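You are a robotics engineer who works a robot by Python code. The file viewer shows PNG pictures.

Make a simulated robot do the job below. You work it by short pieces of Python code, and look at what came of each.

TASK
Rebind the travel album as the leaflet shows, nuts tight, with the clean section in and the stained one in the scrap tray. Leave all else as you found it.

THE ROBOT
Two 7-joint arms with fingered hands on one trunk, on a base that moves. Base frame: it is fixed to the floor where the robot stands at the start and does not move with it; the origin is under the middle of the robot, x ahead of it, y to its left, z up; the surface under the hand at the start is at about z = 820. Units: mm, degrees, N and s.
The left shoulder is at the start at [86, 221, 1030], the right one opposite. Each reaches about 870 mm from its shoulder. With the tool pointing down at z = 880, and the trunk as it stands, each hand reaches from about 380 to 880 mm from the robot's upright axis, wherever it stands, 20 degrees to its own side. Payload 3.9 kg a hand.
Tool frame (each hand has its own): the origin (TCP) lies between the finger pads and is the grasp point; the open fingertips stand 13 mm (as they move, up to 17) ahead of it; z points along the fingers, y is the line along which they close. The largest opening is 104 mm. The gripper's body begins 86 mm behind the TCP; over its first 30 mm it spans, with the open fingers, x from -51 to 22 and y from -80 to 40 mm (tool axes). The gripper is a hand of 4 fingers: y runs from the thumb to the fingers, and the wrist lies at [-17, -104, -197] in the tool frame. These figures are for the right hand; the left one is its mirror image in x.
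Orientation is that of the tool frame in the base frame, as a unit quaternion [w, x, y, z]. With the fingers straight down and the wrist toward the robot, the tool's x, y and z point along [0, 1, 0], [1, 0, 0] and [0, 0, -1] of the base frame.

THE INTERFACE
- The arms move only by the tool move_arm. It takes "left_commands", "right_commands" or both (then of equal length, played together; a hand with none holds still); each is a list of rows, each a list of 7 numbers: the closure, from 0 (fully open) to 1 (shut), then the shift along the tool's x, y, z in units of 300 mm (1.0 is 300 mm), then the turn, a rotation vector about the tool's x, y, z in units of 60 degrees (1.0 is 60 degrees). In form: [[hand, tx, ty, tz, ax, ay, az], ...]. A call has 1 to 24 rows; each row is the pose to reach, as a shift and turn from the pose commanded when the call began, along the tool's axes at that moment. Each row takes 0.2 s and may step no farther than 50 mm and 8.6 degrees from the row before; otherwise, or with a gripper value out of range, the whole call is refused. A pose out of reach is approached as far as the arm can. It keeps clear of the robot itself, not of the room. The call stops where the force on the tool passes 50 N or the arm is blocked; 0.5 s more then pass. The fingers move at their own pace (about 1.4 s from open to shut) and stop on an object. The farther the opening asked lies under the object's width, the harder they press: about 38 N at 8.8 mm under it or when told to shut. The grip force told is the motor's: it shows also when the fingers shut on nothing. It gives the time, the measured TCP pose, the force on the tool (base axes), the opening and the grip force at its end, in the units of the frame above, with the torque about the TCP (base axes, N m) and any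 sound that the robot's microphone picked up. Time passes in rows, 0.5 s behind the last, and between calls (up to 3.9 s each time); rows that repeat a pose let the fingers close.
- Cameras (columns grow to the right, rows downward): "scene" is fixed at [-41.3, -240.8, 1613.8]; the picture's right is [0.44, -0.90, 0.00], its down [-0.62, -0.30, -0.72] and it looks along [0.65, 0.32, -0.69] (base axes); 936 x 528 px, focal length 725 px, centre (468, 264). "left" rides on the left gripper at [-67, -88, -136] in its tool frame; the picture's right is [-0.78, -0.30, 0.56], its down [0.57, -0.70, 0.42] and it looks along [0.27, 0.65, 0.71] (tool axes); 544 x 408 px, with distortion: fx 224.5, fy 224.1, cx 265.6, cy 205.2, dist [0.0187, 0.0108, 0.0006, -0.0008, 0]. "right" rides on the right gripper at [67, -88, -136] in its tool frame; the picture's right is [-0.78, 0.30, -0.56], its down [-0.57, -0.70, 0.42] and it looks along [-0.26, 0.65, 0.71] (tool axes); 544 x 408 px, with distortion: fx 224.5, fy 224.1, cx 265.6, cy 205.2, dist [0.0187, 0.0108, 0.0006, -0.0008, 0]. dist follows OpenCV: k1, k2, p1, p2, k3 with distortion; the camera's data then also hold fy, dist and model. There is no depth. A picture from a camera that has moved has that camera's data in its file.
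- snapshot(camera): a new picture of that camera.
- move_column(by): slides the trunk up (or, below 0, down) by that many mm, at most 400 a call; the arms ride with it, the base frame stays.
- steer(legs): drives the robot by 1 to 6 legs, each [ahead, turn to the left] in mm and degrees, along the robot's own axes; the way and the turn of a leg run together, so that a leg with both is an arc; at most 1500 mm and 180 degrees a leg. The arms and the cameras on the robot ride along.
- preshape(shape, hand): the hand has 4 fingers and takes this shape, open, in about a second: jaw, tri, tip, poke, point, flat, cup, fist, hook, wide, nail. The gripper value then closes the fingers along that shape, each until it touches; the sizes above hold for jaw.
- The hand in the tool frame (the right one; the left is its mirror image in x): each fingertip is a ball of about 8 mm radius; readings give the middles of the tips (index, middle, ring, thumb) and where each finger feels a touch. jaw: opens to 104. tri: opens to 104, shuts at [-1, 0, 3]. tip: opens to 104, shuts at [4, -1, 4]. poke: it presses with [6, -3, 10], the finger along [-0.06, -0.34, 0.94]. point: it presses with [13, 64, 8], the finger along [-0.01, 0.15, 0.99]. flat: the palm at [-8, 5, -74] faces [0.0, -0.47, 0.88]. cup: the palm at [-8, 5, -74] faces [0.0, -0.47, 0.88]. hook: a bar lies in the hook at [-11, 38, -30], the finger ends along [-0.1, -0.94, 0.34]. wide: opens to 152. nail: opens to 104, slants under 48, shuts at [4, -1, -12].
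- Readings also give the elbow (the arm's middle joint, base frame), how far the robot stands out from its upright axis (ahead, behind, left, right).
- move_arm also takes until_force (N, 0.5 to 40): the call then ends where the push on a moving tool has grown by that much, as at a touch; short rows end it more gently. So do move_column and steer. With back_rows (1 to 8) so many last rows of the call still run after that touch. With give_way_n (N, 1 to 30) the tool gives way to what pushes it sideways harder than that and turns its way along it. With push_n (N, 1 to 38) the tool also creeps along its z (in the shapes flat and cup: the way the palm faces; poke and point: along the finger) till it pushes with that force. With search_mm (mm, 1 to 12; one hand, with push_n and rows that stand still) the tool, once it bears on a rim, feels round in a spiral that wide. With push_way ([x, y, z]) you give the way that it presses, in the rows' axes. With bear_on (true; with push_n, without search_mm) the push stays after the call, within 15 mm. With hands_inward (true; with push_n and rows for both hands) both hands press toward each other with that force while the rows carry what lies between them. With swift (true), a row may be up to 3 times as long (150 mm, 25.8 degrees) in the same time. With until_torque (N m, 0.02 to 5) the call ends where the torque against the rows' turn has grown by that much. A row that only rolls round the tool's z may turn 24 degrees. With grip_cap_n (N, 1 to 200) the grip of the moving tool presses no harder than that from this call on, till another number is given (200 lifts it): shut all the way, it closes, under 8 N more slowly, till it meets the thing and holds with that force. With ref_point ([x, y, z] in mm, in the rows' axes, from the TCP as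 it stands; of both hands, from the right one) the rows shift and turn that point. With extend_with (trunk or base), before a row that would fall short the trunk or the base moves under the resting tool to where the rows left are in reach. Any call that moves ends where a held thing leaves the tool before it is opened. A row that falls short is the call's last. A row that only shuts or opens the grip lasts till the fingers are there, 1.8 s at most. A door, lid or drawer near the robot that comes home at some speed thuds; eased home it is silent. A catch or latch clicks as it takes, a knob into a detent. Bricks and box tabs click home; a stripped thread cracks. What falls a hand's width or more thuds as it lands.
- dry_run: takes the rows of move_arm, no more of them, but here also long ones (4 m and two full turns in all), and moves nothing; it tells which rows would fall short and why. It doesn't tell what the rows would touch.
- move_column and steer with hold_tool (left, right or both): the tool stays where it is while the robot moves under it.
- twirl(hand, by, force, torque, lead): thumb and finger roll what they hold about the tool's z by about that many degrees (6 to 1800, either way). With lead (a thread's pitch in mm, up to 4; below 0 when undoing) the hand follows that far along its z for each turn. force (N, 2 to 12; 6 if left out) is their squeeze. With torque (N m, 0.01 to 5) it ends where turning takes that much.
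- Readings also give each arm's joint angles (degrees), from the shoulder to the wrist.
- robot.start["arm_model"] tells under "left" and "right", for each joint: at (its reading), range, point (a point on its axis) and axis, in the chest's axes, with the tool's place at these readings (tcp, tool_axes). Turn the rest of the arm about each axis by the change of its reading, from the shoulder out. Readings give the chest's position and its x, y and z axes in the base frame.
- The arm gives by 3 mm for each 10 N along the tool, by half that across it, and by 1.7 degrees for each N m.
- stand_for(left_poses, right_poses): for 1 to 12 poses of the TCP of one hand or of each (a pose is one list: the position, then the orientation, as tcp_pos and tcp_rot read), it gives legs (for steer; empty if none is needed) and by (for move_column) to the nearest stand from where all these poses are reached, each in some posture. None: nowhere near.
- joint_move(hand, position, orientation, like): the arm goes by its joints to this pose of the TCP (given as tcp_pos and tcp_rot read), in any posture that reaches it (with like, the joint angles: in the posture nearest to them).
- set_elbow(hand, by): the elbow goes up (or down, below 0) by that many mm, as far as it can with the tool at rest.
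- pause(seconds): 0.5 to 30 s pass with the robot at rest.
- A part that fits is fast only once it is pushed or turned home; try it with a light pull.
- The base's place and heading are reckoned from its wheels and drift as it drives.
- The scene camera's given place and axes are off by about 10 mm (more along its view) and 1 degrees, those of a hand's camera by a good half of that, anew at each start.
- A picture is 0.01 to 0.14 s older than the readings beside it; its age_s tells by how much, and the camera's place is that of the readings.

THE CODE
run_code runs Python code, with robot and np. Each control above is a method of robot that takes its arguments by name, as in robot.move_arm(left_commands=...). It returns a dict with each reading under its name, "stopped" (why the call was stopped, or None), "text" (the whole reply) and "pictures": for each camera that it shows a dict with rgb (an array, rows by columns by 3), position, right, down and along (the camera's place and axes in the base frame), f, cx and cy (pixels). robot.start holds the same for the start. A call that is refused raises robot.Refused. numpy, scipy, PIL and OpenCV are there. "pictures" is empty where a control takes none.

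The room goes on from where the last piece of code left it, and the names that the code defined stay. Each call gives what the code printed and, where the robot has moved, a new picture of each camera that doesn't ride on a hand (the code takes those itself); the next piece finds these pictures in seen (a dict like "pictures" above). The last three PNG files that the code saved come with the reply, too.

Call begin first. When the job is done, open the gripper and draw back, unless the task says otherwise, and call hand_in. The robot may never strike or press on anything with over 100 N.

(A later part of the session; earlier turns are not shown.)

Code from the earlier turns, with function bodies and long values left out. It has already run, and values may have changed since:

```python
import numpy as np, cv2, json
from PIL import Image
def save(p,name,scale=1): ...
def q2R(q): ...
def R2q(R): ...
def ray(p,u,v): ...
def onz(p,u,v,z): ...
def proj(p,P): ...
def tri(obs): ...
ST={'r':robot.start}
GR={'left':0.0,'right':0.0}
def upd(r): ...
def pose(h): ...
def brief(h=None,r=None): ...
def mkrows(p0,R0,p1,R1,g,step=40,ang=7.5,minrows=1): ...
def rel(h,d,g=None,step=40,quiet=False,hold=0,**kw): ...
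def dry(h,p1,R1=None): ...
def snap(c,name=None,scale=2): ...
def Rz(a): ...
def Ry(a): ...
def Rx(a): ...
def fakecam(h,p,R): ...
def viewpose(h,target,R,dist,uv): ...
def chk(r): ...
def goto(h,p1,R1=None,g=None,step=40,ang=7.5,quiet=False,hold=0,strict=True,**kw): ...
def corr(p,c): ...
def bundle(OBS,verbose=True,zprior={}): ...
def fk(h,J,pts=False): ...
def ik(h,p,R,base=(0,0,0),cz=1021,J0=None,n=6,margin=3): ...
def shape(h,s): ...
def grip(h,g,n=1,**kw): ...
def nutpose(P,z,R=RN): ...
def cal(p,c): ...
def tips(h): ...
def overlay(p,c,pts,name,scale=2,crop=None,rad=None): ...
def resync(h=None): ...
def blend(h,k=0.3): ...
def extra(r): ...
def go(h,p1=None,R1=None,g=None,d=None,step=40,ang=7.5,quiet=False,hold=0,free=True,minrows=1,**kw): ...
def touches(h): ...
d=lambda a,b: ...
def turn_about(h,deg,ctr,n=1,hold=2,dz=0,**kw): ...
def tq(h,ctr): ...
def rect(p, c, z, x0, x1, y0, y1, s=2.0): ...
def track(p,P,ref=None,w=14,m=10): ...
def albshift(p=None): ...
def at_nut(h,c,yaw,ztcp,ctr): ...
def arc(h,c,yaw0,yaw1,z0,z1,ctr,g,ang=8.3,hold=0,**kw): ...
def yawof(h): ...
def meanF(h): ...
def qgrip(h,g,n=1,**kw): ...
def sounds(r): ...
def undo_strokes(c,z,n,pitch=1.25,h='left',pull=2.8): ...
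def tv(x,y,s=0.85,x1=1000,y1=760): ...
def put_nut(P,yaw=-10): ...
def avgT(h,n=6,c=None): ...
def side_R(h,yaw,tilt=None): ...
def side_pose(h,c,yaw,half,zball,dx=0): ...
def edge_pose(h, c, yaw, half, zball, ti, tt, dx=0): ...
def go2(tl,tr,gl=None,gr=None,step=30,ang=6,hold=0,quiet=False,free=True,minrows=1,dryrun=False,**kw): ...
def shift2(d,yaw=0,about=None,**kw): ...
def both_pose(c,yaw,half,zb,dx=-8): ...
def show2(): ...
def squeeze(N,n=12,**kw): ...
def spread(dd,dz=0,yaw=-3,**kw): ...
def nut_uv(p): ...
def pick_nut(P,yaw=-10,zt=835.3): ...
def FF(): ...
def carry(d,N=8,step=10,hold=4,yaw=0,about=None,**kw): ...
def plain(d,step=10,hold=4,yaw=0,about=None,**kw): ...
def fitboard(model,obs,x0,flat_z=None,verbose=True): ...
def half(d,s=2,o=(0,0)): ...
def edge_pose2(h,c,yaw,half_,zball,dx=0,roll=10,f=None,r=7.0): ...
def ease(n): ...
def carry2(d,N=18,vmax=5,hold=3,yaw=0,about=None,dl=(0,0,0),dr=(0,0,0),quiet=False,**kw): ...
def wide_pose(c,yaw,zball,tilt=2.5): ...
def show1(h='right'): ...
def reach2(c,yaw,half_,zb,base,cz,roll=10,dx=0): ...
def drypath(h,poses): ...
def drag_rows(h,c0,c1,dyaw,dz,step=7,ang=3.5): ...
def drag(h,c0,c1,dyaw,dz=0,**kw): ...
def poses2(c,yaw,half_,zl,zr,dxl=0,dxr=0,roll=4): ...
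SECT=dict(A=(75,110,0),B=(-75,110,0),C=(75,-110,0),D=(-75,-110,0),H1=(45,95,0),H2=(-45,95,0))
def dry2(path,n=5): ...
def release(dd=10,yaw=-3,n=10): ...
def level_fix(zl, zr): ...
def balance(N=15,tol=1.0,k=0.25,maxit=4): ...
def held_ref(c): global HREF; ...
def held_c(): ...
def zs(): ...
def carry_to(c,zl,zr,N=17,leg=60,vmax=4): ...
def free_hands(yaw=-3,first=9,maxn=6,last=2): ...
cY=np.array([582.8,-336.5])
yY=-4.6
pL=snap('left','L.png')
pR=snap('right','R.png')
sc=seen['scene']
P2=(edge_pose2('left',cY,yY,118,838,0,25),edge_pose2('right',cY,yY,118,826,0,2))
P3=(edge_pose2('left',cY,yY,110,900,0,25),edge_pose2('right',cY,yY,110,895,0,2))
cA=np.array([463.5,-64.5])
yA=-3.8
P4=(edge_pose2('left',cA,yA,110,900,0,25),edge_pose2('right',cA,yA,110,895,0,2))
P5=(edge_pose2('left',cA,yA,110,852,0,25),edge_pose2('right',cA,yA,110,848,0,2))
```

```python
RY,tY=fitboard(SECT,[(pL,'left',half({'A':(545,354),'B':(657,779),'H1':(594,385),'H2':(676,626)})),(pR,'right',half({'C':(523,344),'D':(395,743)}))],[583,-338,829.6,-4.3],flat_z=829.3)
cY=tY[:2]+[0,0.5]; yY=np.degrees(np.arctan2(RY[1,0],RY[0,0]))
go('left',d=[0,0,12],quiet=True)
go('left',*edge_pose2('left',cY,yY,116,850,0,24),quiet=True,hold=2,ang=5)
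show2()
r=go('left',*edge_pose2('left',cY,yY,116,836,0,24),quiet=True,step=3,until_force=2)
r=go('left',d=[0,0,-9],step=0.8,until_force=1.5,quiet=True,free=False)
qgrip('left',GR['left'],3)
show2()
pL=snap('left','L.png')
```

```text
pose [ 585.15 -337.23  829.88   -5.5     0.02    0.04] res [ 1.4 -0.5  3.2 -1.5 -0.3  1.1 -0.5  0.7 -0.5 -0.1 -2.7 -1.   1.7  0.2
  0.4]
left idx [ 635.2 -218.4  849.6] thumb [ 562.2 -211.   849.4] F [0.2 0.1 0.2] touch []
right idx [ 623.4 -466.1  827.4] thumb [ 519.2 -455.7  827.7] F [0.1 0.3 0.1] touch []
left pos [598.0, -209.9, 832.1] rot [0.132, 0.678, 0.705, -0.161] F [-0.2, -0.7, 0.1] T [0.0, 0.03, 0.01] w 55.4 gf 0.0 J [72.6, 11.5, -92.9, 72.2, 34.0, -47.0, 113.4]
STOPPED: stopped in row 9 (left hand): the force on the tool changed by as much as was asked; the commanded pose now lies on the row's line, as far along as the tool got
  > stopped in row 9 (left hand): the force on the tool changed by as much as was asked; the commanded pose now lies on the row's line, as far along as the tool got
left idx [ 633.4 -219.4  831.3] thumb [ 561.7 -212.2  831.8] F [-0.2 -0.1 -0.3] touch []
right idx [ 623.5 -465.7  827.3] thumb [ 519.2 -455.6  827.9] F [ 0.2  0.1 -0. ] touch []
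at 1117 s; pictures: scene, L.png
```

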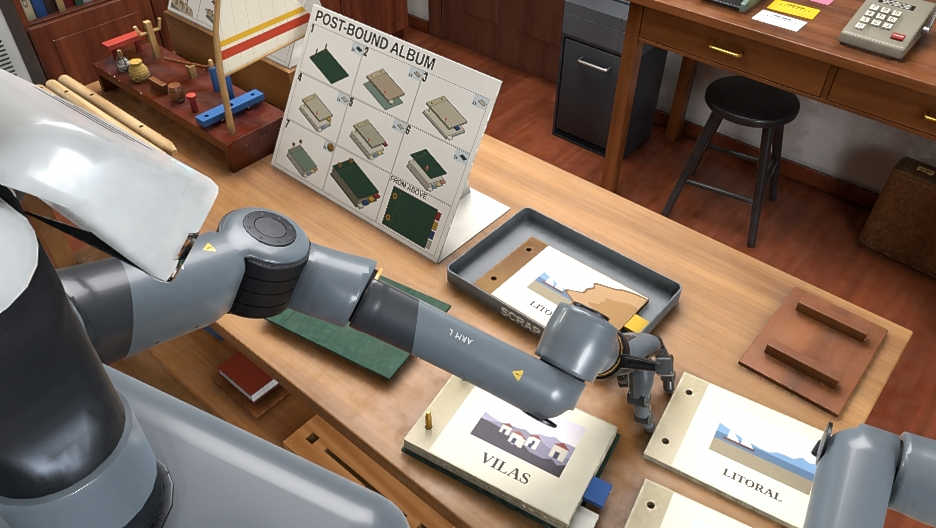

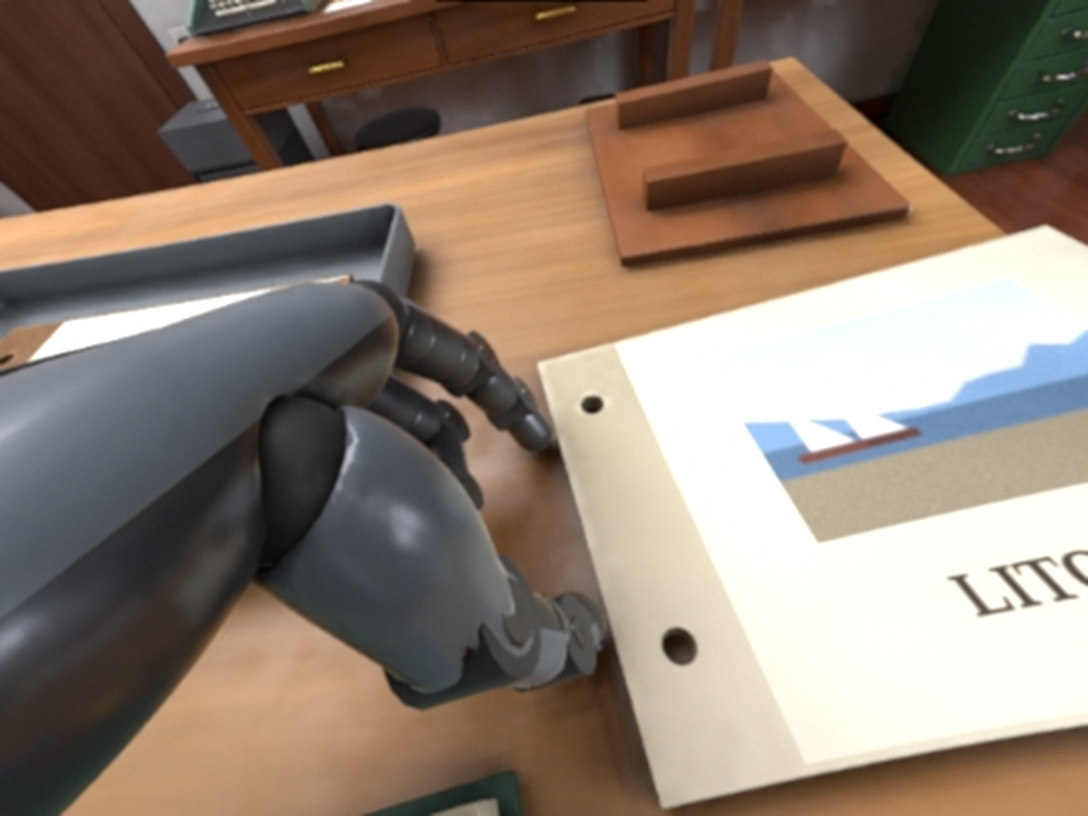

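```python
Tl=edge_pose2('left',cY,yY,110+3,830.6,0,24); Tr=edge_pose2('right',cY,yY,110+3,825.0,0,2)
go2(Tl,Tr,step=2,quiet=True,hold=3,free=False,grip_cap_n=1)
show2()
squeeze(7,10); show2()
squeeze(15,10); show2()
```

```text
left idx [ 631.8 -219.9  831.7] thumb [ 560.9 -213.3  831.1] F [0.3 0.5 1.8] touch [None, None, None, array([ 557.1, -213.7,  821.6])]
right idx [ 625.7 -461.3  825.5] thumb [ 521.4 -451.2  826.1] F [ 0.3 -0.1  0.2] touch []
  > left_mean force: [0.91, 6.49, 3.33]
  > left_touch: [[-13.9, 36.0, 13.0], -, -, [2.0, -39.8, 12.2]]
  > right_mean force: [-0.69, -5.57, 0.37]
  > right_touch: [[18.4, 49.5, 3.7], -, -, [5.9, -53.5, 1.7]]
left idx [ 633.1 -221.   831.3] thumb [ 561.4 -214.3  830. ] F [0.9 6.5 3.3] touch [array([ 633.9, -228.7,  824.3]), None, None, array([ 557.4, -216.7,  821.7])]
right idx [ 626.2 -458.   827.9] thumb [ 521.4 -447.5  827.2] F [-0.7 -5.6  0.4] touch [array([ 626. , -450.4,  827.7]), None, None, array([ 522.6, -442.1,  829.1])]
  > left_mean force: [-0.31, 14.75, 3.86]
  > left_touch: [[-14.2, 36.9, 13.0], -, -, [-0.9, -40.8, 12.2]]
  > right_mean force: [-1.22, -14.1, -0.25]
  > right_touch: [[17.1, 50.6, 2.5], -, -, [6.2, -53.6, 1.7]]
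left idx [ 632.  -224.1  829.7] thumb [ 562.5 -215.1  829.8] F [-0.3 14.8  3.9] touch [array([ 635.3, -230.6,  823.9]), None, None, array([ 557.1, -220.9,  822.5])]
right idx [ 624.8 -458.9  826.9] thumb [ 520.7 -449.4  826.2] F [ -1.2 -14.1  -0.2] touch [array([ 625.4, -452.8,  827.7]), None, None, array([ 521.2, -442.3,  827.7])]
at 1124 s; pictures: scene
```

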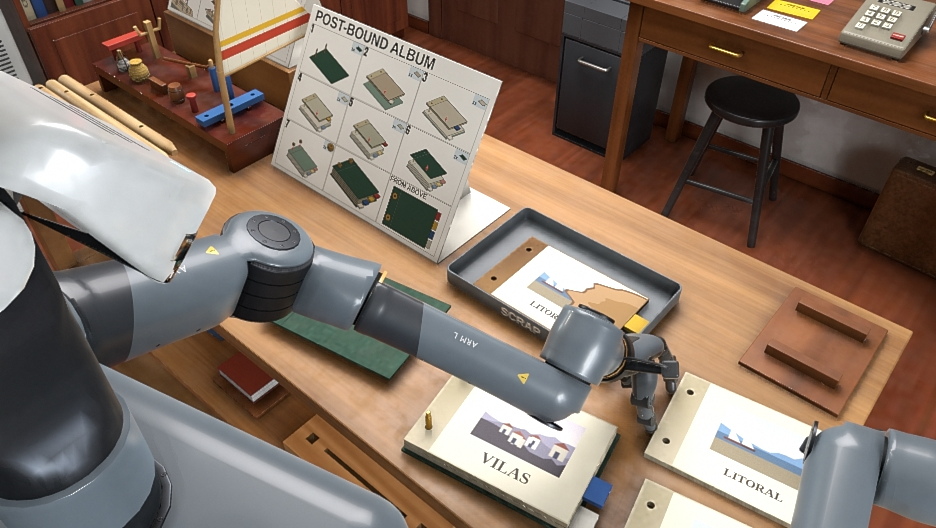

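```python
pL0=snap('left'); pR0=snap('right')
carry2([0,0,10],N=16,vmax=1.5,hold=5); show2()
pL=snap('left','L.png'); pR=snap('right','R.png')
```

```text
L [600.1, -213.8, 837.9] R [573.1, -458.5, 839.7] FL [ 0.5 16.1 -1.6] FR [ -0.1 -16.3  -0.1] sum [ 0.4 -0.1 -1.7] w 53.7 87.0 []
left idx [ 634.1 -224.   837.2] thumb [ 564.2 -215.9  837.4] F [ 0.5 16.1 -1.6] touch [array([ 636.5, -231.2,  830.1]), None, None, array([ 558.6, -222.9,  829.5])]
right idx [ 625.5 -458.   836.9] thumb [ 521.6 -447.9  837.2] F [ -0.1 -16.3  -0.1] touch [array([ 625.5, -451.7,  837.2]), None, None, array([ 521.6, -442. ,  838. ])]
at 1127 s; pictures: scene, L.png, R.png
```

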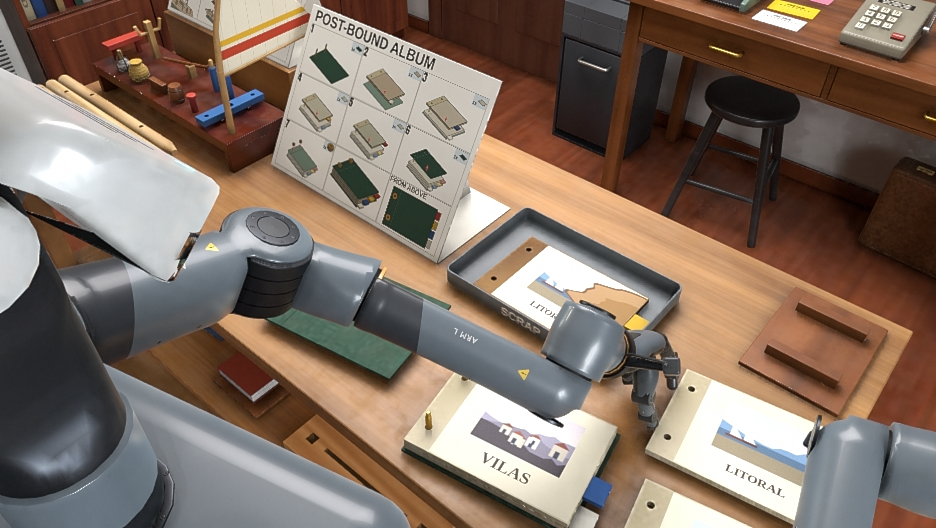

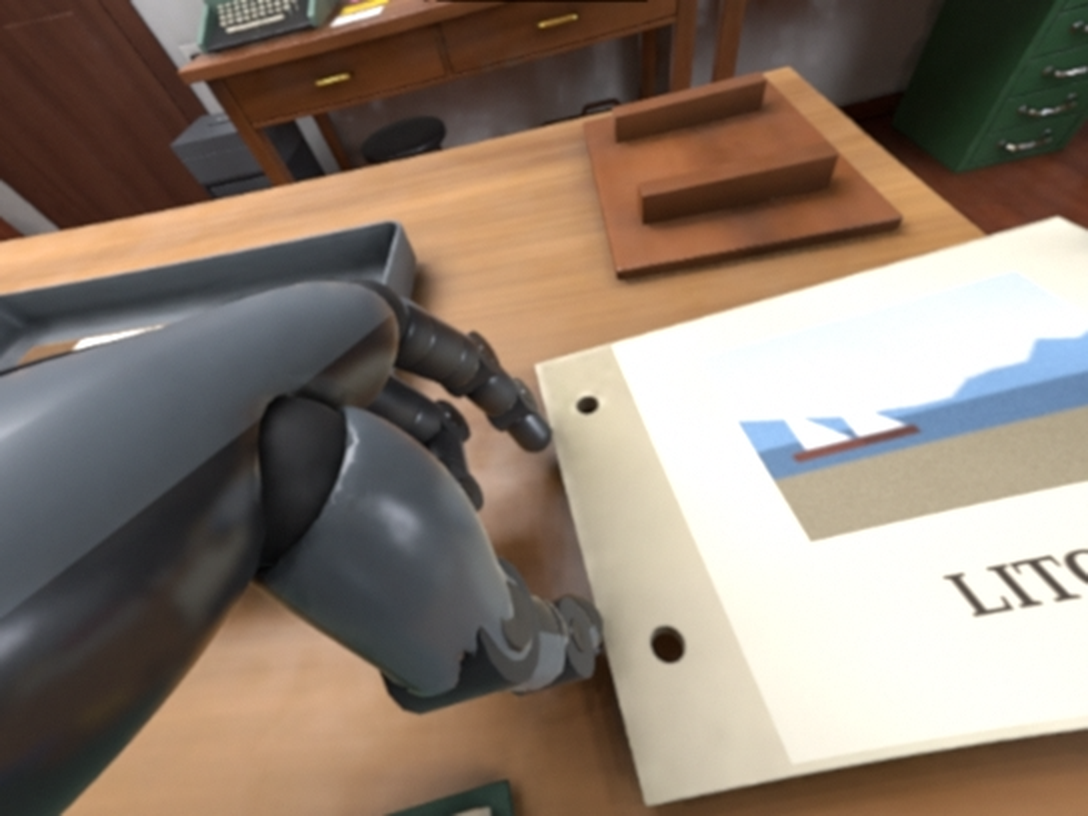

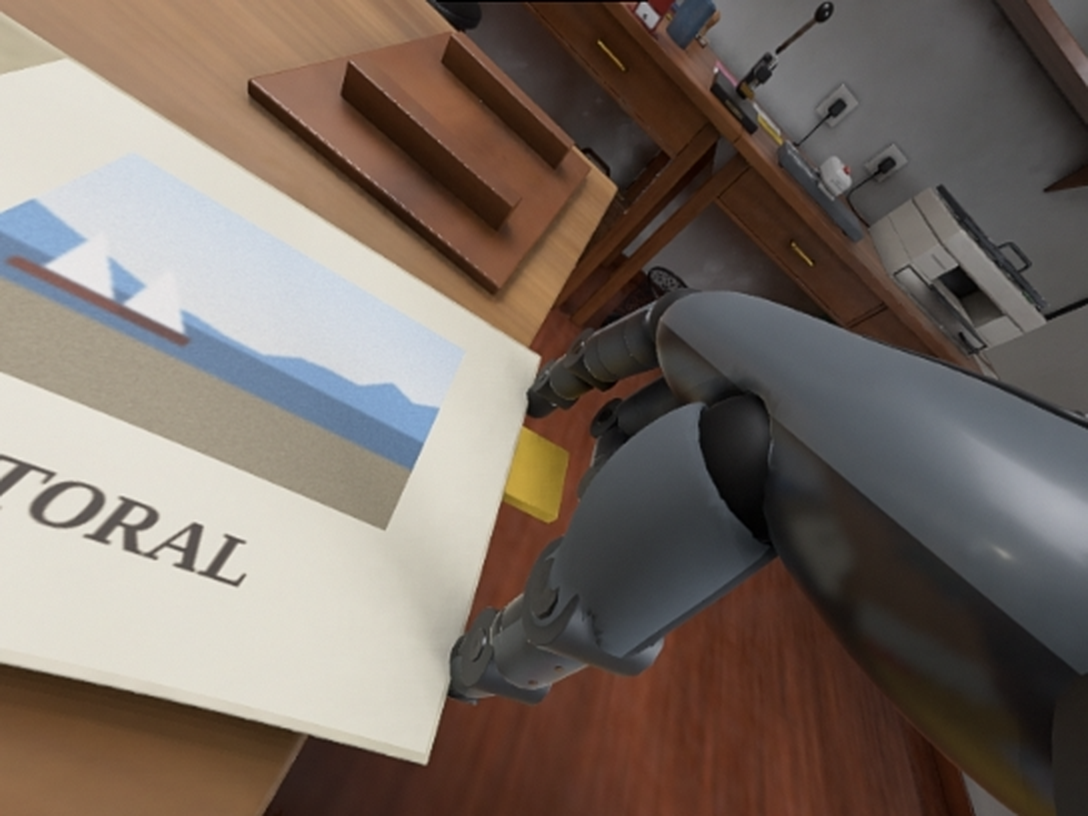

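```python
def blob(p,u,v,r=13,th=0.62):
    im=p['rgb'].astype(float).mean(2); u=int(round(u)); v=int(round(v))
    w=im[v-r:v+r+1,u-r:u+r+1]; bg=np.percentile(w,80); m=np.clip((bg*0.9-w)/(bg*(0.9-th)),0,1)
    yy,xx=np.mgrid[-r:r+1,-r:r+1]; m=m*(xx**2+yy**2<=r*r)
    return np.round([u+0.5+(m*xx).sum()/m.sum(),v+0.5+(m*yy).sum()/m.sum()],2)
def holesL(p,a=(293.5,202),b=(334,322)): return blob(p,*a,r=9),blob(p,*b,r=14)
np.set_printoptions(precision=2,suppress=True)
print(holesL(pL0),holesL(pL))
carry2([0,0,0],dl=(0,0,3),N=16,vmax=1.5,hold=14); p1=snap('left'); print(holesL(p1))
carry2([0,0,0],N=16,vmax=1.5,hold=18); p1=snap('left'); print(holesL(p1))
show2()
```

```text
(array([294.03, 202.95]), array([333.89, 323.69])) (array([293.81, 202.79]), array([333.83, 322.34]))
L [598.1, -213.7, 843.0] R [573.6, -459.2, 838.8] FL [ 0.06 16.09 -1.1 ] FR [  0.24 -16.16  -0.89] sum [ 0.3  -0.07 -1.99] w 54.7 86.0 []
(array([293.65, 201.62]), array([334.81, 321.06]))
L [598.3, -213.5, 842.9] R [573.5, -459.0, 839.2] FL [ 0.12 15.88 -1.25] FR [ -0.07 -15.93  -0.82] sum [ 0.05 -0.05 -2.07] w 56.8 89.5 []
(array([293.96, 202.67]), array([335.05, 321.66]))
left idx [ 633.65 -223.48  840.59] thumb [ 562.06 -216.13  840.7 ] F [ 0.12 15.88 -1.25] touch [array([ 636.39, -231.41,  835.2 ]), None, None, array([ 558.54, -223.47,  834.01])]
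right idx [ 625.89 -458.45  836.36] thumb [ 522.48 -448.45  836.31] F [ -0.07 -15.93  -0.82] touch [array([ 625.95, -452.66,  836.7 ]), None, None, array([ 522.69, -441.98,  837.26])]
at 1136 s; pictures: scene
```

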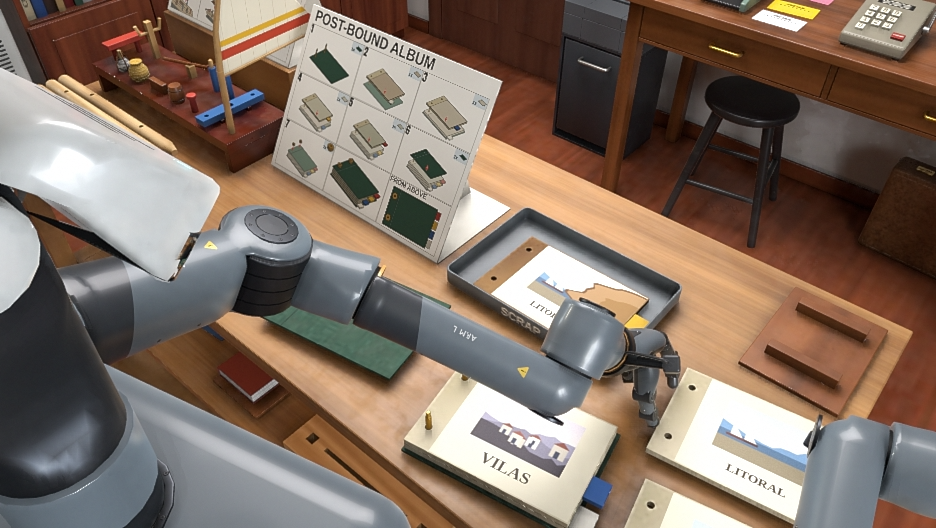

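```python
pL=snap('left'); pR=snap('right'); h=holesL(pL)
RY,tY=fitboard(SECT,[(pL,'left',{'H1':h[0],'H2':h[1],'A':(535/2,364/2),'B':(645/2,805/2)}),(pR,'right',half({'C':(541,358),'D':(429,763)}))],[585,-338,839.6,-5.3])
held_ref(tY)
carry_to(tY[:2],868,864.5,N=16.5)
print(holesL(snap('left')))
carry_to([525,-235],870,866.5,N=16.5)
print(holesL(snap('left')))
carry_to([470,-140],878,874.5,N=16.5)
p1=snap('left','L.png'); print(holesL(p1)); show2()
```

```text
pose [ 584.87 -336.17  844.13   -6.06   -0.85    4.29] res [-1.4 -0.6 -1.8 -1.3  1.1  1.1  3.2 -0.7 -2.4 -2.8 -0.6  1.6]
L [598.8, -213.1, 869.0] R [574.0, -458.7, 867.2] FL [-0.13 16.48 -1.68] FR [  0.16 -16.22  -0.77] sum [ 0.03  0.26 -2.45] w 56.0 87.2 []
(array([293.94, 202.36]), array([334.89, 321.71]))
L [567.8, -163.1, 868.8] R [543.5, -409.6, 870.2] FL [ 0.99 16.59 -1.33] FR [ -0.24 -16.72  -0.6 ] sum [ 0.75 -0.13 -1.93] w 54.8 88.9 []
L [538.6, -111.8, 872.2] R [514.6, -358.3, 869.1] FL [ 1.43 16.4  -1.24] FR [ -1.03 -16.59  -1.02] sum [ 0.4  -0.19 -2.26] w 55.2 88.6 []
(array([293.89, 202.72]), array([334.72, 321.13]))
L [508.9, -63.8, 874.3] R [486.7, -309.9, 873.4] FL [ 1.54 15.6  -1.41] FR [ -1.74 -15.69  -0.77] sum [-0.2  -0.09 -2.18] w 54.7 88.8 []
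L [483.5, -16.8, 878.9] R [459.7, -263.6, 877.0] FL [ 1.34 16.56 -1.5 ] FR [ -1.74 -16.2   -0.49] sum [-0.4   0.36 -1.99] w 55.2 86.4 []
(array([293.95, 203.17]), array([334.78, 322.11]))
left idx [518.56 -26.61 878.31] thumb [448.1  -19.43 877.62] F [ 1.34 16.56 -1.5 ] touch [array([519.54, -33.36, 871.27]), None, None, array([442.79, -26.61, 870.57])]
right idx [ 511.01 -262.52  873.26] thumb [ 406.85 -253.07  873.4 ] F [ -1.74 -16.2   -0.49] touch [array([ 511.38, -256.59,  873.8 ]), None, None, array([ 407.95, -247.01,  875.05])]
at 1156 s; pictures: scene, L.png
```

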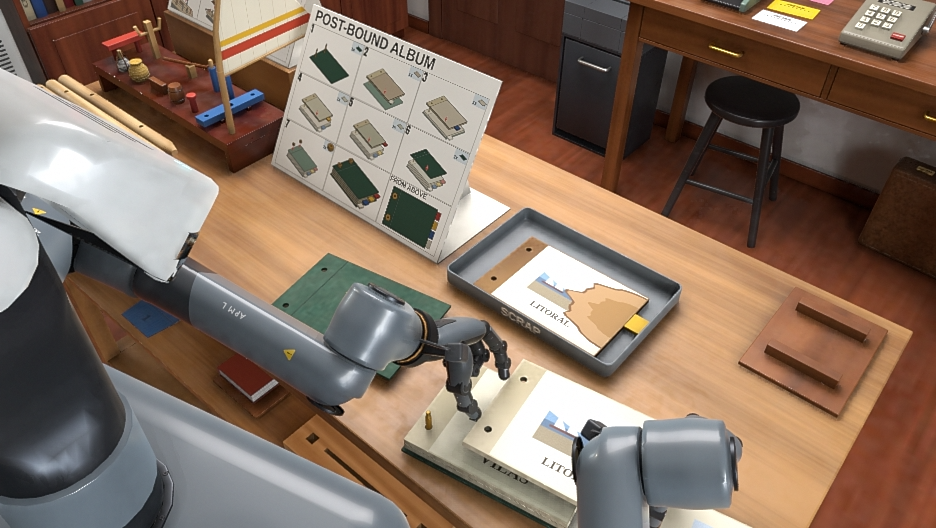

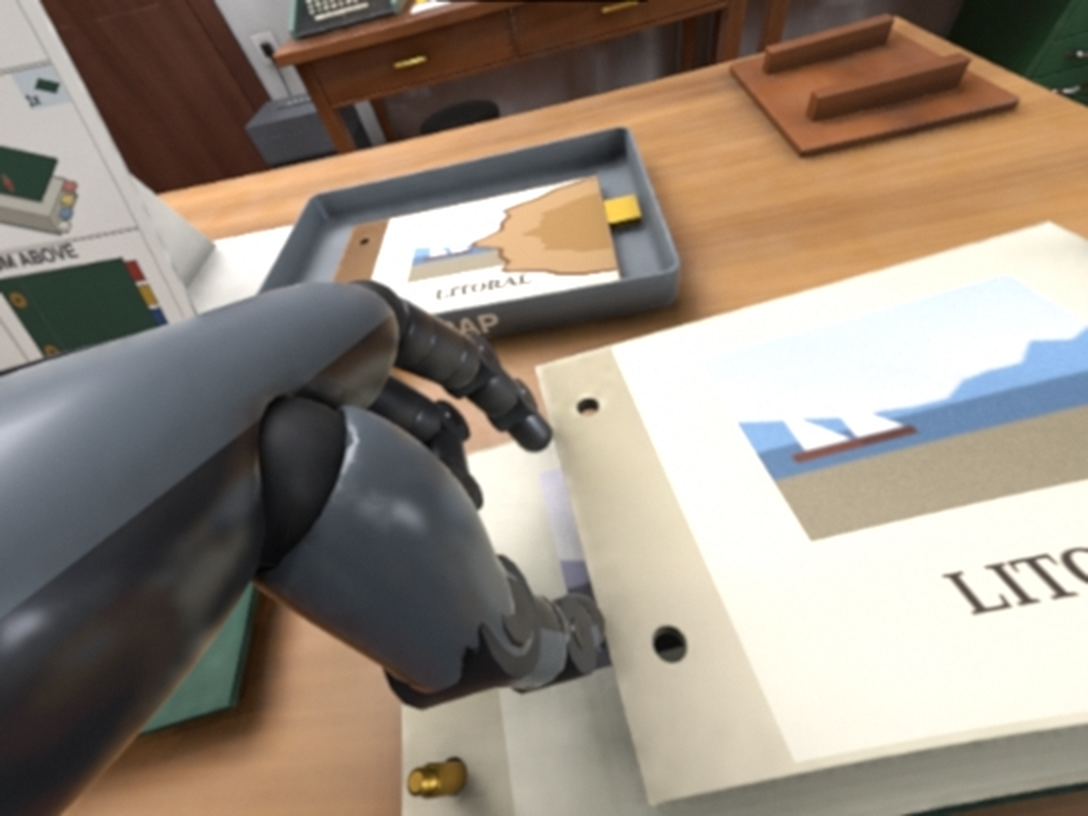

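```python
sc=seen['scene']; q=cal(sc,'scene')
PT=[onz(q,380+342/4,340+92/4,874.3),onz(q,380+193/4,340+289/4,874.3)]
PB=[onz(q,380+341/4,340+157/4,843),onz(q,380+195/4,340+352/4,843)]
print('tips',PT,'bases',PB)
hs=[blob(sc,524.5,379.5,7),blob(sc,488.5,429,7)]; print(hs)
zt=zs()[0]-1.0
Hs=[onz(q,*h,zt) for h in hs]; print(Hs,np.linalg.norm(Hs[0]-Hs[1]))
ql=cal(p1,'left'); hl=holesL(p1); Hl=[onz(ql,*h,zt) for h in hl]; print(Hl,np.linalg.norm(Hl[0]-Hl[1]))
print('near post left cam',onz(ql,413/2,782/2,874.3),onz(ql,452/2,775/2,843))
print([tri([(q,*a),(ql,*b)]) for a,b in zip(hs,hl)])
Image.fromarray(sc['rgb'][340:470,390:590]).resize((1200,780),Image.LANCZOS).save('a.png')
Image.fromarray(p1['rgb'][300:408,180:360]).resize((1080,648),Image.LANCZOS).save('b.png')
```

```text
tips [array([514.55,  25.47, 874.3 ]), array([424.52,  31.75, 874.3 ])] bases [array([512.44,  24.75, 843.  ]), array([422.98,  31.39, 843.  ])]
[array([523.62, 379.36]), array([487.88, 429.08])]
[array([521.91, -53.97, 876.96]), array([433.59, -45.12, 876.96])] 88.76744110940102
[array([524.33, -51.61, 876.96]), array([435.79, -43.07, 876.96])] 88.94830843036472
near post left cam [427.22  34.96 874.3 ] [427.7   34.66 843.  ]
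[(array([527.07, -52.45, 871.66]), array([1., 1.])), (array([436.53, -43.74, 872.14]), array([0.1, 0.1]))]
at 1156 s; pictures: a.png, b.png
```

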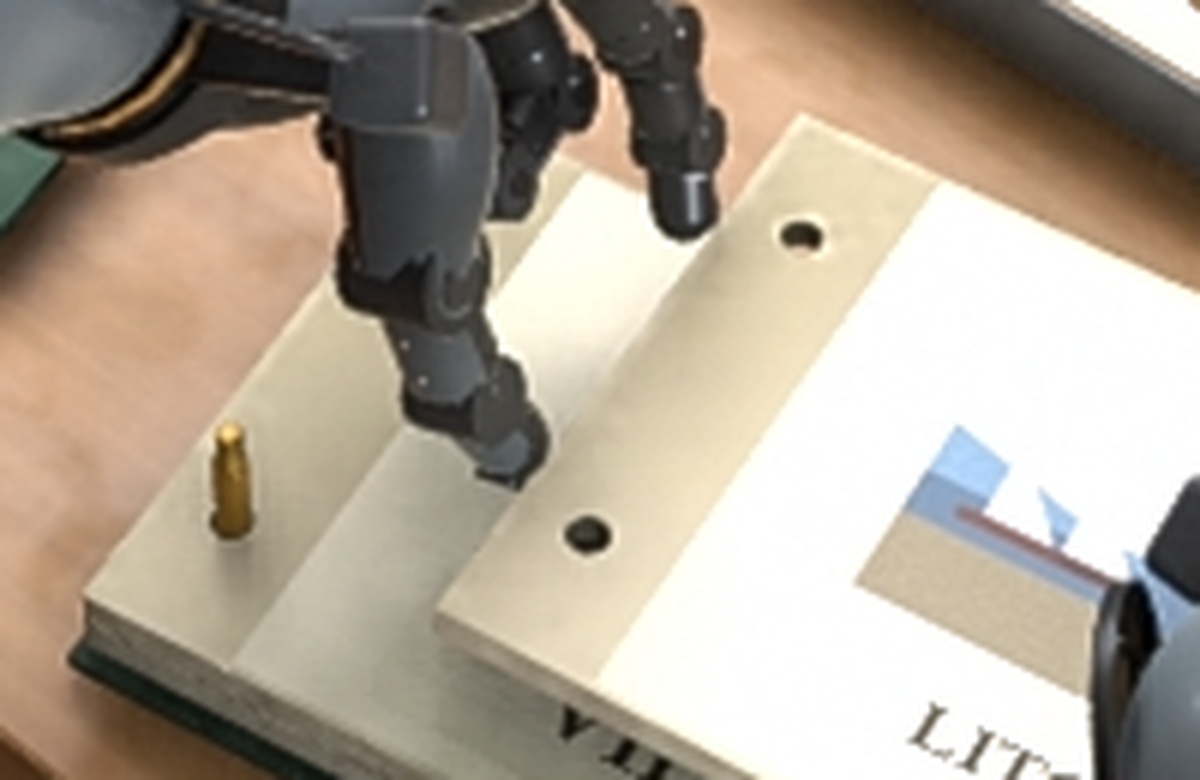

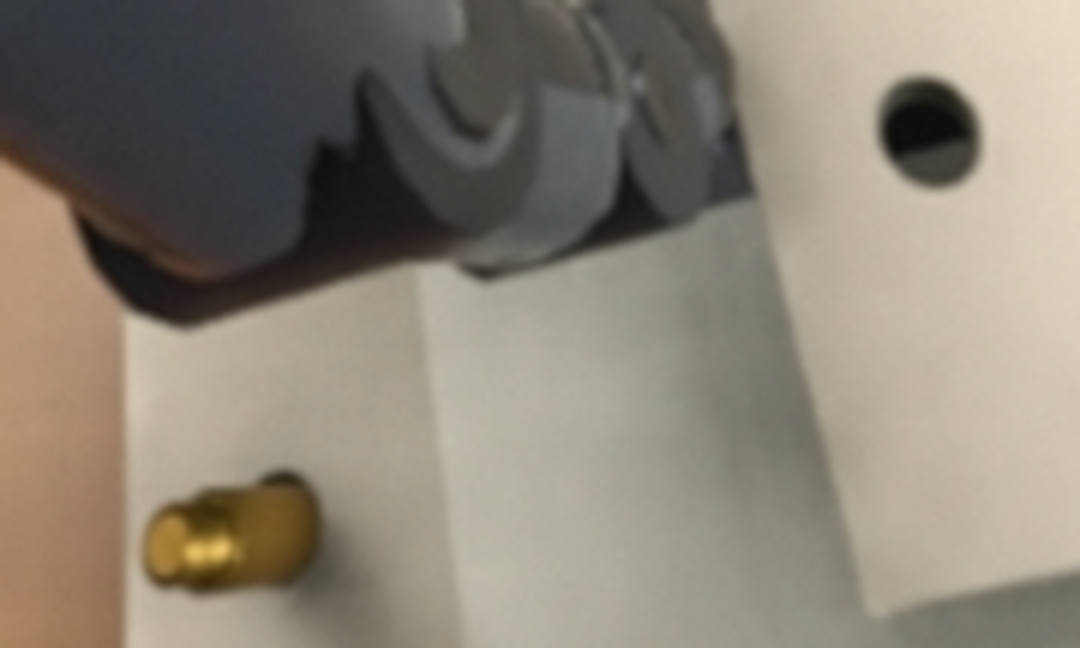

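```python
mid=np.array([479.5,-48.5]); held_ref(mid)
carry_to(mid,894,888.5,N=16.5)
carry2([-9.7*0.5,77.5*0.5,0],yaw=1.6,about=held_c(),N=16.5,vmax=4,hold=2)
# the hands' midpoint is 95 mm from the hole line: allow for the turn
tgt=mid+[-9.7+95*np.radians(1.6),77.5]
carry_to(tgt,894,888.5,N=16.5)
p1=snap('left','L.png'); show2()
Image.fromarray(p1['rgb'][170:360,250:400]).resize((750,950),Image.LANCZOS).save('b.png')
```

```text
L [484.2, -16.8, 894.3] R [459.6, -264.2, 894.6] FL [ 1.61 15.9  -0.96] FR [ -1.69 -15.93  -0.48] sum [-0.08 -0.03 -1.44] w 55.6 89.4 []
L [476.3, 22.3, 894.9] R [461.9, -224.8, 894.6] FL [ 1.7  17.03 -1.57] FR [ -1.41 -16.88  -0.44] sum [ 0.29  0.15 -2.01] w 55.9 92.3 []
L [472.3, 59.2, 893.3] R [456.8, -186.6, 893.3] FL [ 1.8  16.92 -1.52] FR [ -1.62 -16.55  -1.02] sum [ 0.18  0.37 -2.54] w 55.0 88.9 []
left idx [507.64  51.07 893.09] thumb [437.    55.42 892.21] F [ 1.8  16.92 -1.52] touch [array([510.05,  43.86, 886.26]), None, None, array([432.9 ,  48.06, 885.53])]
right idx [ 509.72 -182.37  889.6 ] thumb [ 405.29 -177.49  889.95] F [ -1.62 -16.55  -1.02] touch [array([ 509.84, -177.4 ,  889.14]), None, None, array([ 405.49, -172.1 ,  891.8 ])]
at 1165 s; pictures: scene, L.png, b.png
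```

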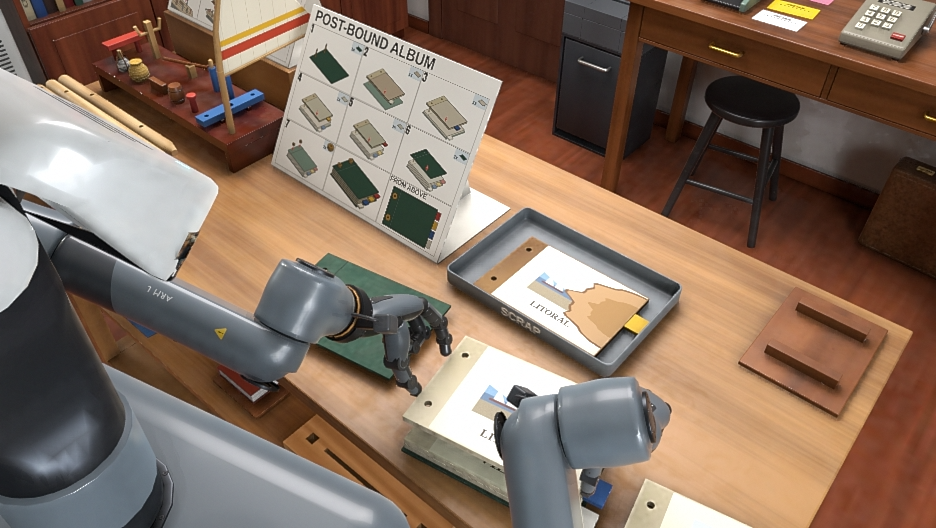

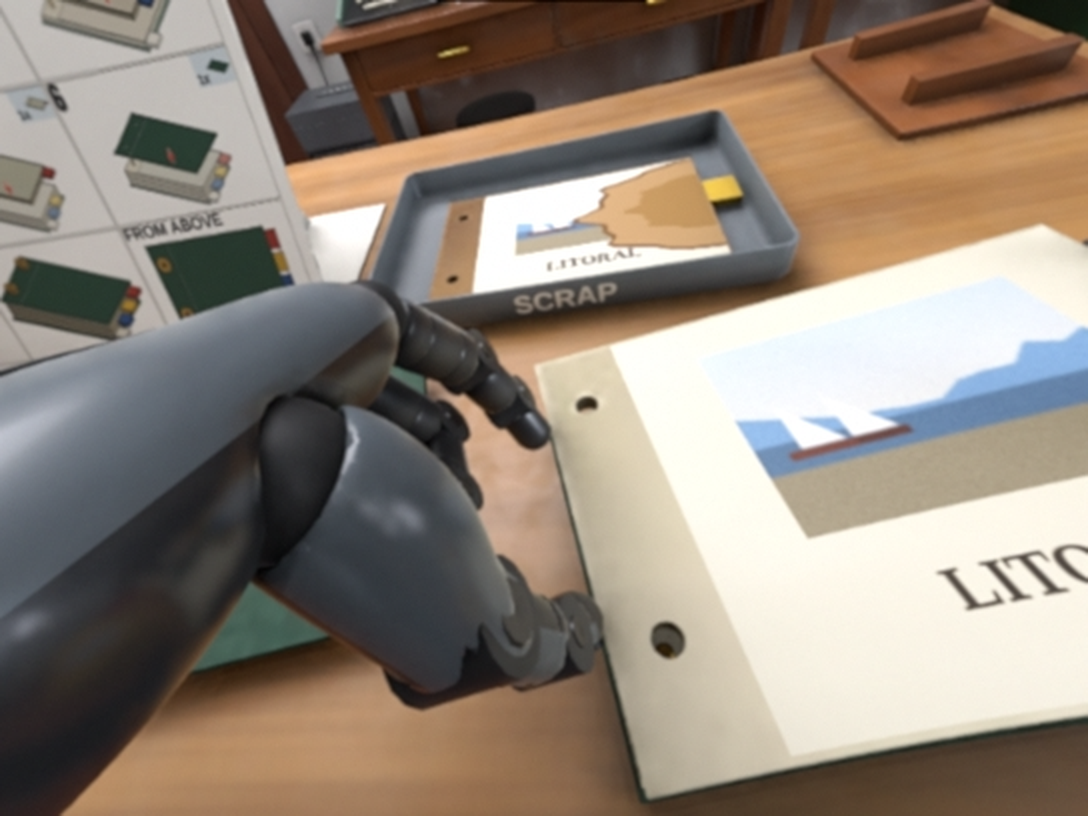

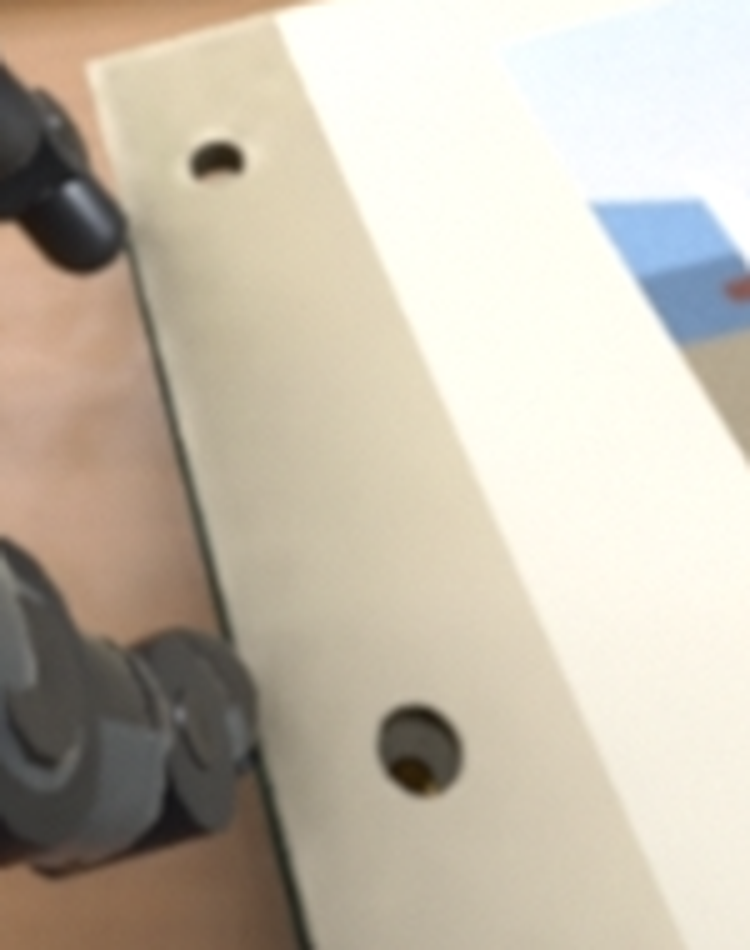

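```python
def hole_ctr(p,u,v,r):
    # ellipse fit to the outline of the hole
    im=cv2.resize(p['rgb'],None,fx=6,fy=6,interpolation=cv2.INTER_CUBIC).astype(float).mean(2)
    pts=[]
    for a in np.linspace(0,2*np.pi,48,endpoint=False):
        rs=np.arange(r*1.6,0,-0.1); xs=(u+rs*np.cos(a))*6-0.5; ys=(v+rs*np.sin(a))*6-0.5
        pr=cv2.remap(im.astype(np.float32),xs[None].astype(np.float32),ys[None].astype(np.float32),cv2.INTER_LINEAR)[0]
        bg=pr[:8].mean(); k=np.where(pr<bg*0.72)[0]
        if len(k) and rs[k[0]]>0.45*r: pts.append((u+rs[k[0]]*np.cos(a),v+rs[k[0]]*np.sin(a)))
    e=cv2.fitEllipse(np.array(pts,np.float32)); return np.array(e[0]),e[1],len(pts)
def look(zt,guess=((293.5,202.5),(334,320)),rr=(5.5,9),sg=None,zp=874.3):
    global p1,sc
    p1=snap('left'); sc=snap('scene'); ql=cal(p1,'left'); q=cal(sc,'scene')
    hl=[hole_ctr(p1,*g,r)[0] for g,r in zip(guess,rr)]
    Hl=[onz(ql,*h,zt) for h in hl]; print('left cam holes',hl,Hl,'d',np.linalg.norm(Hl[0]-Hl[1]),'yaw',np.degrees(np.arctan2(*(Hl[0]-Hl[1])[1::-1])))
    hs=[blob(sc,*proj(q,H+[-1.5,-2,0])[0],7) for H in Hl]; hs=[blob(sc,*h,7) for h in hs]
    Hs=[onz(q,*h,zt) for h in hs]; print('scene holes',hs,Hs,'yaw',np.degrees(np.arctan2(*(Hs[0]-Hs[1])[1::-1])))
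    tiles=[]
    for H,h in zip(Hl,hl):
        u0,v0=int(h[0])-18,int(h[1])-18
        t=np.clip(cv2.resize(p1['rgb'][v0:v0+36,u0:u0+36],None,fx=14,fy=14,interpolation=cv2.INTER_CUBIC).astype(float)/255,0,1)**0.6*255; t=t.astype(np.uint8).copy()
        for z,rad,col in ((zt,5,(0,255,0)),(zp,2.5,(255,0,0))):
            a=np.linspace(0,2*np.pi,40); c=proj(ql,np.stack([H[0]+rad*np.cos(a),H[1]+rad*np.sin(a),np.full(40,z)],1))
            cv2.polylines(t,[((c-[u0,v0])*14).astype(np.int32)],True,col,1)
        tiles.append(t)
    save(np.hstack(tiles),'b.png'); return Hl,Hs
Hl,Hs=look(zs()[0]-3)
print('posts scene',PT,PB)
```

```text
left cam holes [array([293.49, 202.04]), array([334.04, 320.01])] [array([517.16,  27.61, 889.65]), array([427.08,  33.26, 889.65])] d 90.26009595741837 yaw -3.5852166443577262
scene holes [array([465.24, 355.33]), array([428.01, 403.58])] [array([514.53,  25.87, 889.65]), array([426.17,  32.4 , 889.65])] yaw -4.229126687650976
posts scene [array([514.55,  25.47, 874.3 ]), array([424.52,  31.75, 874.3 ])] [array([512.44,  24.75, 843.  ]), array([422.98,  31.39, 843.  ])]
at 1165 s; pictures: b.png
```

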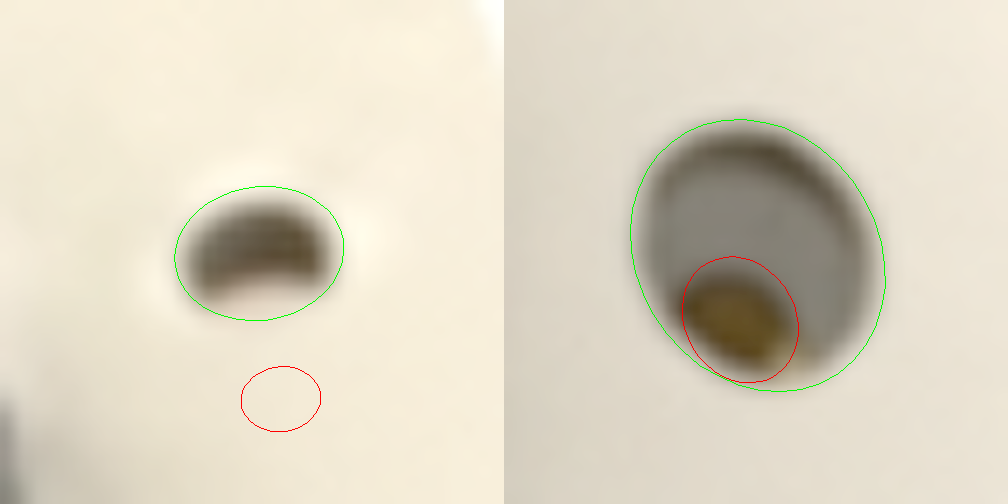

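```python
carry2([-1.2,-0.3,-4],dr=(0,0,-0.5),N=16,vmax=1.2,hold=3)
print(zs())
Hl,Hs=look(zs()[0]-3)
```

```text
L [472.7, 60.8, 890.6] R [457.5, -185.6, 887.2] FL [ 1.27 15.31 -1.13] FR [ -1.53 -15.45  -0.84] sum [-0.26 -0.14 -1.97] w 56.2 87.0 []
[889.1301019091977, 883.9005540542973]
left cam holes [array([293.95, 203.01]), array([334.19, 319.79])] [array([514.61,  26.65, 886.13]), array([425.8 ,  32.24, 886.13])] d 88.98130982352967 yaw -3.596331044468206
scene holes [array([465.34, 358.13]), array([428., 406.])] [array([513.02,  24.96, 886.13]), array([425.21,  32.03, 886.13])] yaw -4.600610415314917
at 1168 s; pictures: scene, b.png
```

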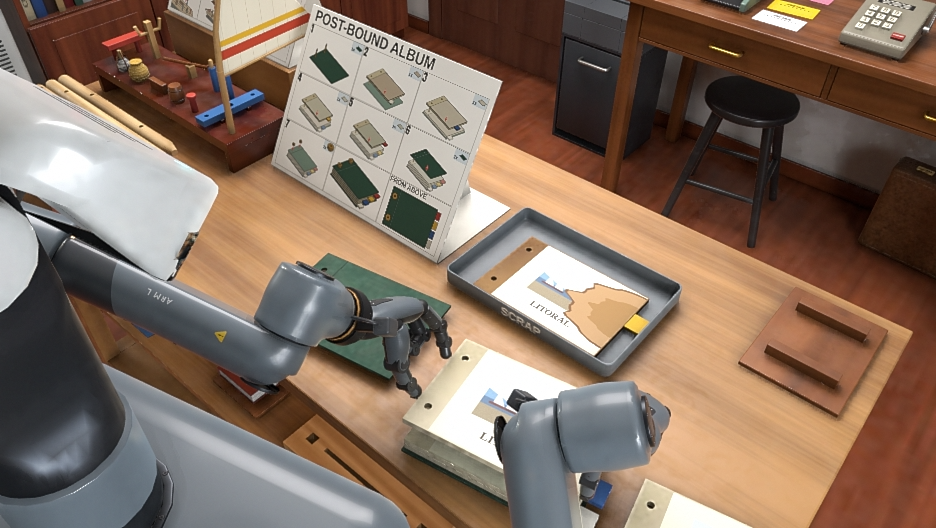

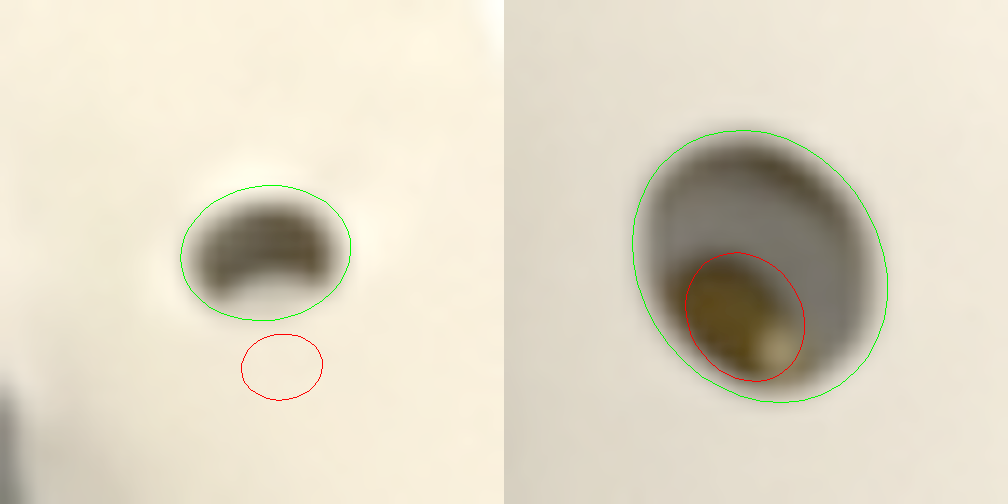

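```python
def lower_steps(zgoal,dz=3,N=16,W=-2.1,lim=1.2,first=(0,0),k=0.2,dzr=None):
    dxy=np.array(first,float)
    while True:
        z=zs(); d=min(dz,z[0]-zgoal)
        if d<0.7: break
        e=0 if dzr is None else float(np.clip((z[0]-z[1]-dzr)*0.5,-1,1))
        carry2([dxy[0],dxy[1],-d],dr=(0,0,e),N=N,vmax=1.2,hold=4,quiet=True)
        a,b=FF(); s=a+b; print(np.round(zs(),1),'FL',a,'FR',b,'sum',s,sounds(ST['r']))
        dxy=np.where(abs(s[:2])>0.7,np.clip(k*s[:2],-0.6,0.6),0)
        if s[2]-W>lim: print('resistance'); return False
    return True
lower_steps(877,first=(0,0.7),dzr=5)
Hl,Hs=look(zs()[0]-3)
```

```text
[887.5 880.6] FL [ 1.84 15.9  -1.16] FR [ -1.45 -16.14  -0.37] sum [ 0.39 -0.24 -1.53] []
[883.7 878.2] FL [ 1.23 15.81 -1.17] FR [ -1.44 -15.93  -0.84] sum [-0.21 -0.12 -2.01] []
[879.8 876.9] FL [ 1.27 15.96 -0.79] FR [ -1.39 -15.86  -0.21] sum [-0.12  0.1  -1.  ] []
[877.5 873.9] FL [ 1.47 16.37  1.81] FR [ -1.43 -16.13  -0.7 ] sum [0.04 0.24 1.11] []
resistance
left cam holes [array([293.94, 202.82]), array([334.76, 320.88])] [array([515.84,  26.57, 874.53]), array([425.77,  32.15, 874.53])] d 90.24138978095505 yaw -3.5490143498343194
scene holes [array([464.05, 363.52]), array([427.2 , 411.86])] [array([512.75,  26.7 , 874.53]), array([424.31,  33.1 , 874.53])] yaw -4.141755662032101
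at 1178 s; pictures: scene, b.png
```

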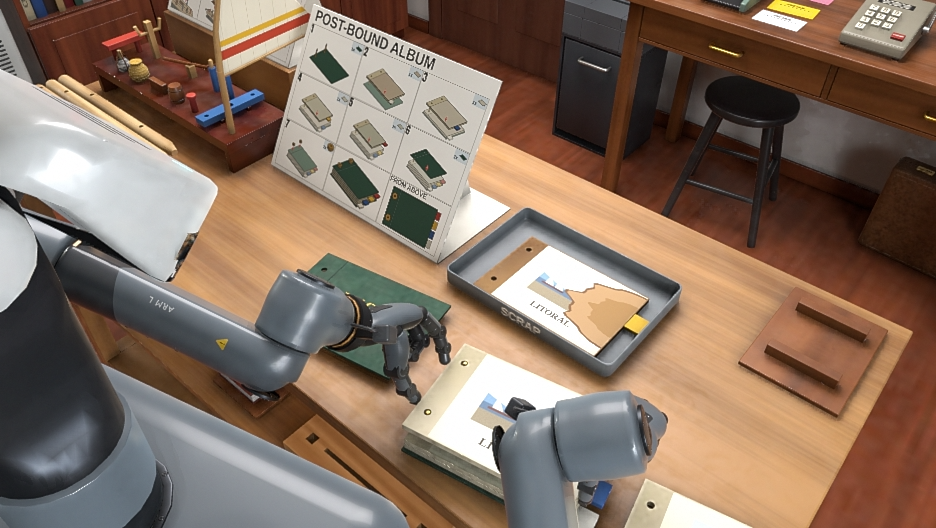

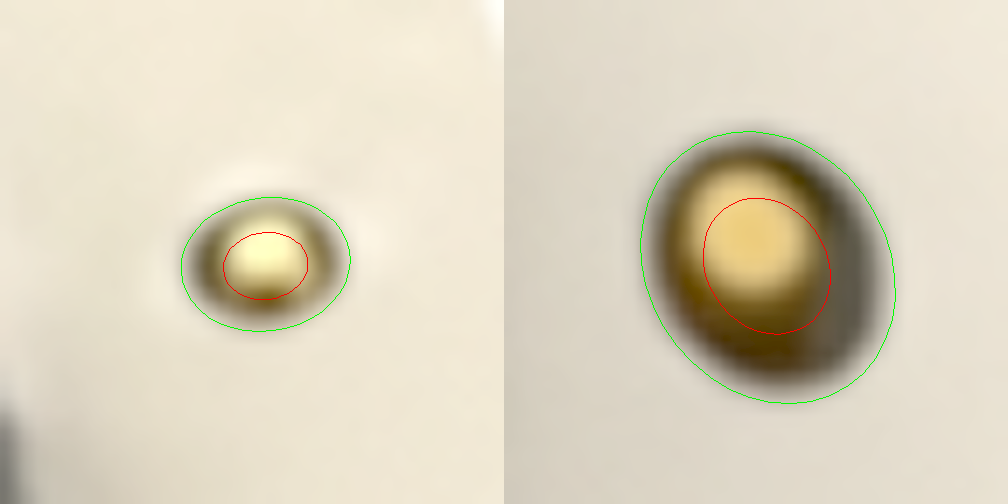

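```python
carry2([1.2,0.4,0.8],N=16,vmax=1,hold=4)
Hl,Hs=look(zs()[0]-3)
ok=lower_steps(871,dz=2,dzr=5)
```

```text
L [471.9, 60.6, 878.9] R [457.5, -186.3, 877.4] FL [ 1.56 15.75 -1.16] FR [ -1.74 -16.18  -0.84] sum [-0.18 -0.43 -2.  ] w 54.9 88.3 []
left cam holes [array([293.85, 203.56]), array([334.65, 320.87])] [array([515.11,  28.3 , 875.15]), array([426.87,  33.69, 875.15])] d 88.39861001349436 yaw -3.494204455093377
scene holes [array([464.27, 363.7 ]), array([427.67, 411.15])] [array([512.16,  26.08, 875.15]), array([425.11,  32.86, 875.15])] yaw -4.454775929396432
[875.4 870.2] FL [ 1.91 15.81 -1.25] FR [ -1.66 -16.07  -1.04] sum [ 0.25 -0.26 -2.29] []
[874.8 869.2] FL [ 2.   15.43 -1.03] FR [ -1.81 -16.31  -0.9 ] sum [ 0.19 -0.88 -1.93] []
[873.1 867. ] FL [ 1.83 15.54 -0.93] FR [ -1.91 -16.03  -1.03] sum [-0.08 -0.49 -1.96] []
[871.1 864.5] FL [ 1.37 16.28 -1.04] FR [ -1.99 -16.11  -0.9 ] sum [-0.62  0.17 -1.94] []
at 1188 s; pictures: scene, b.png
```

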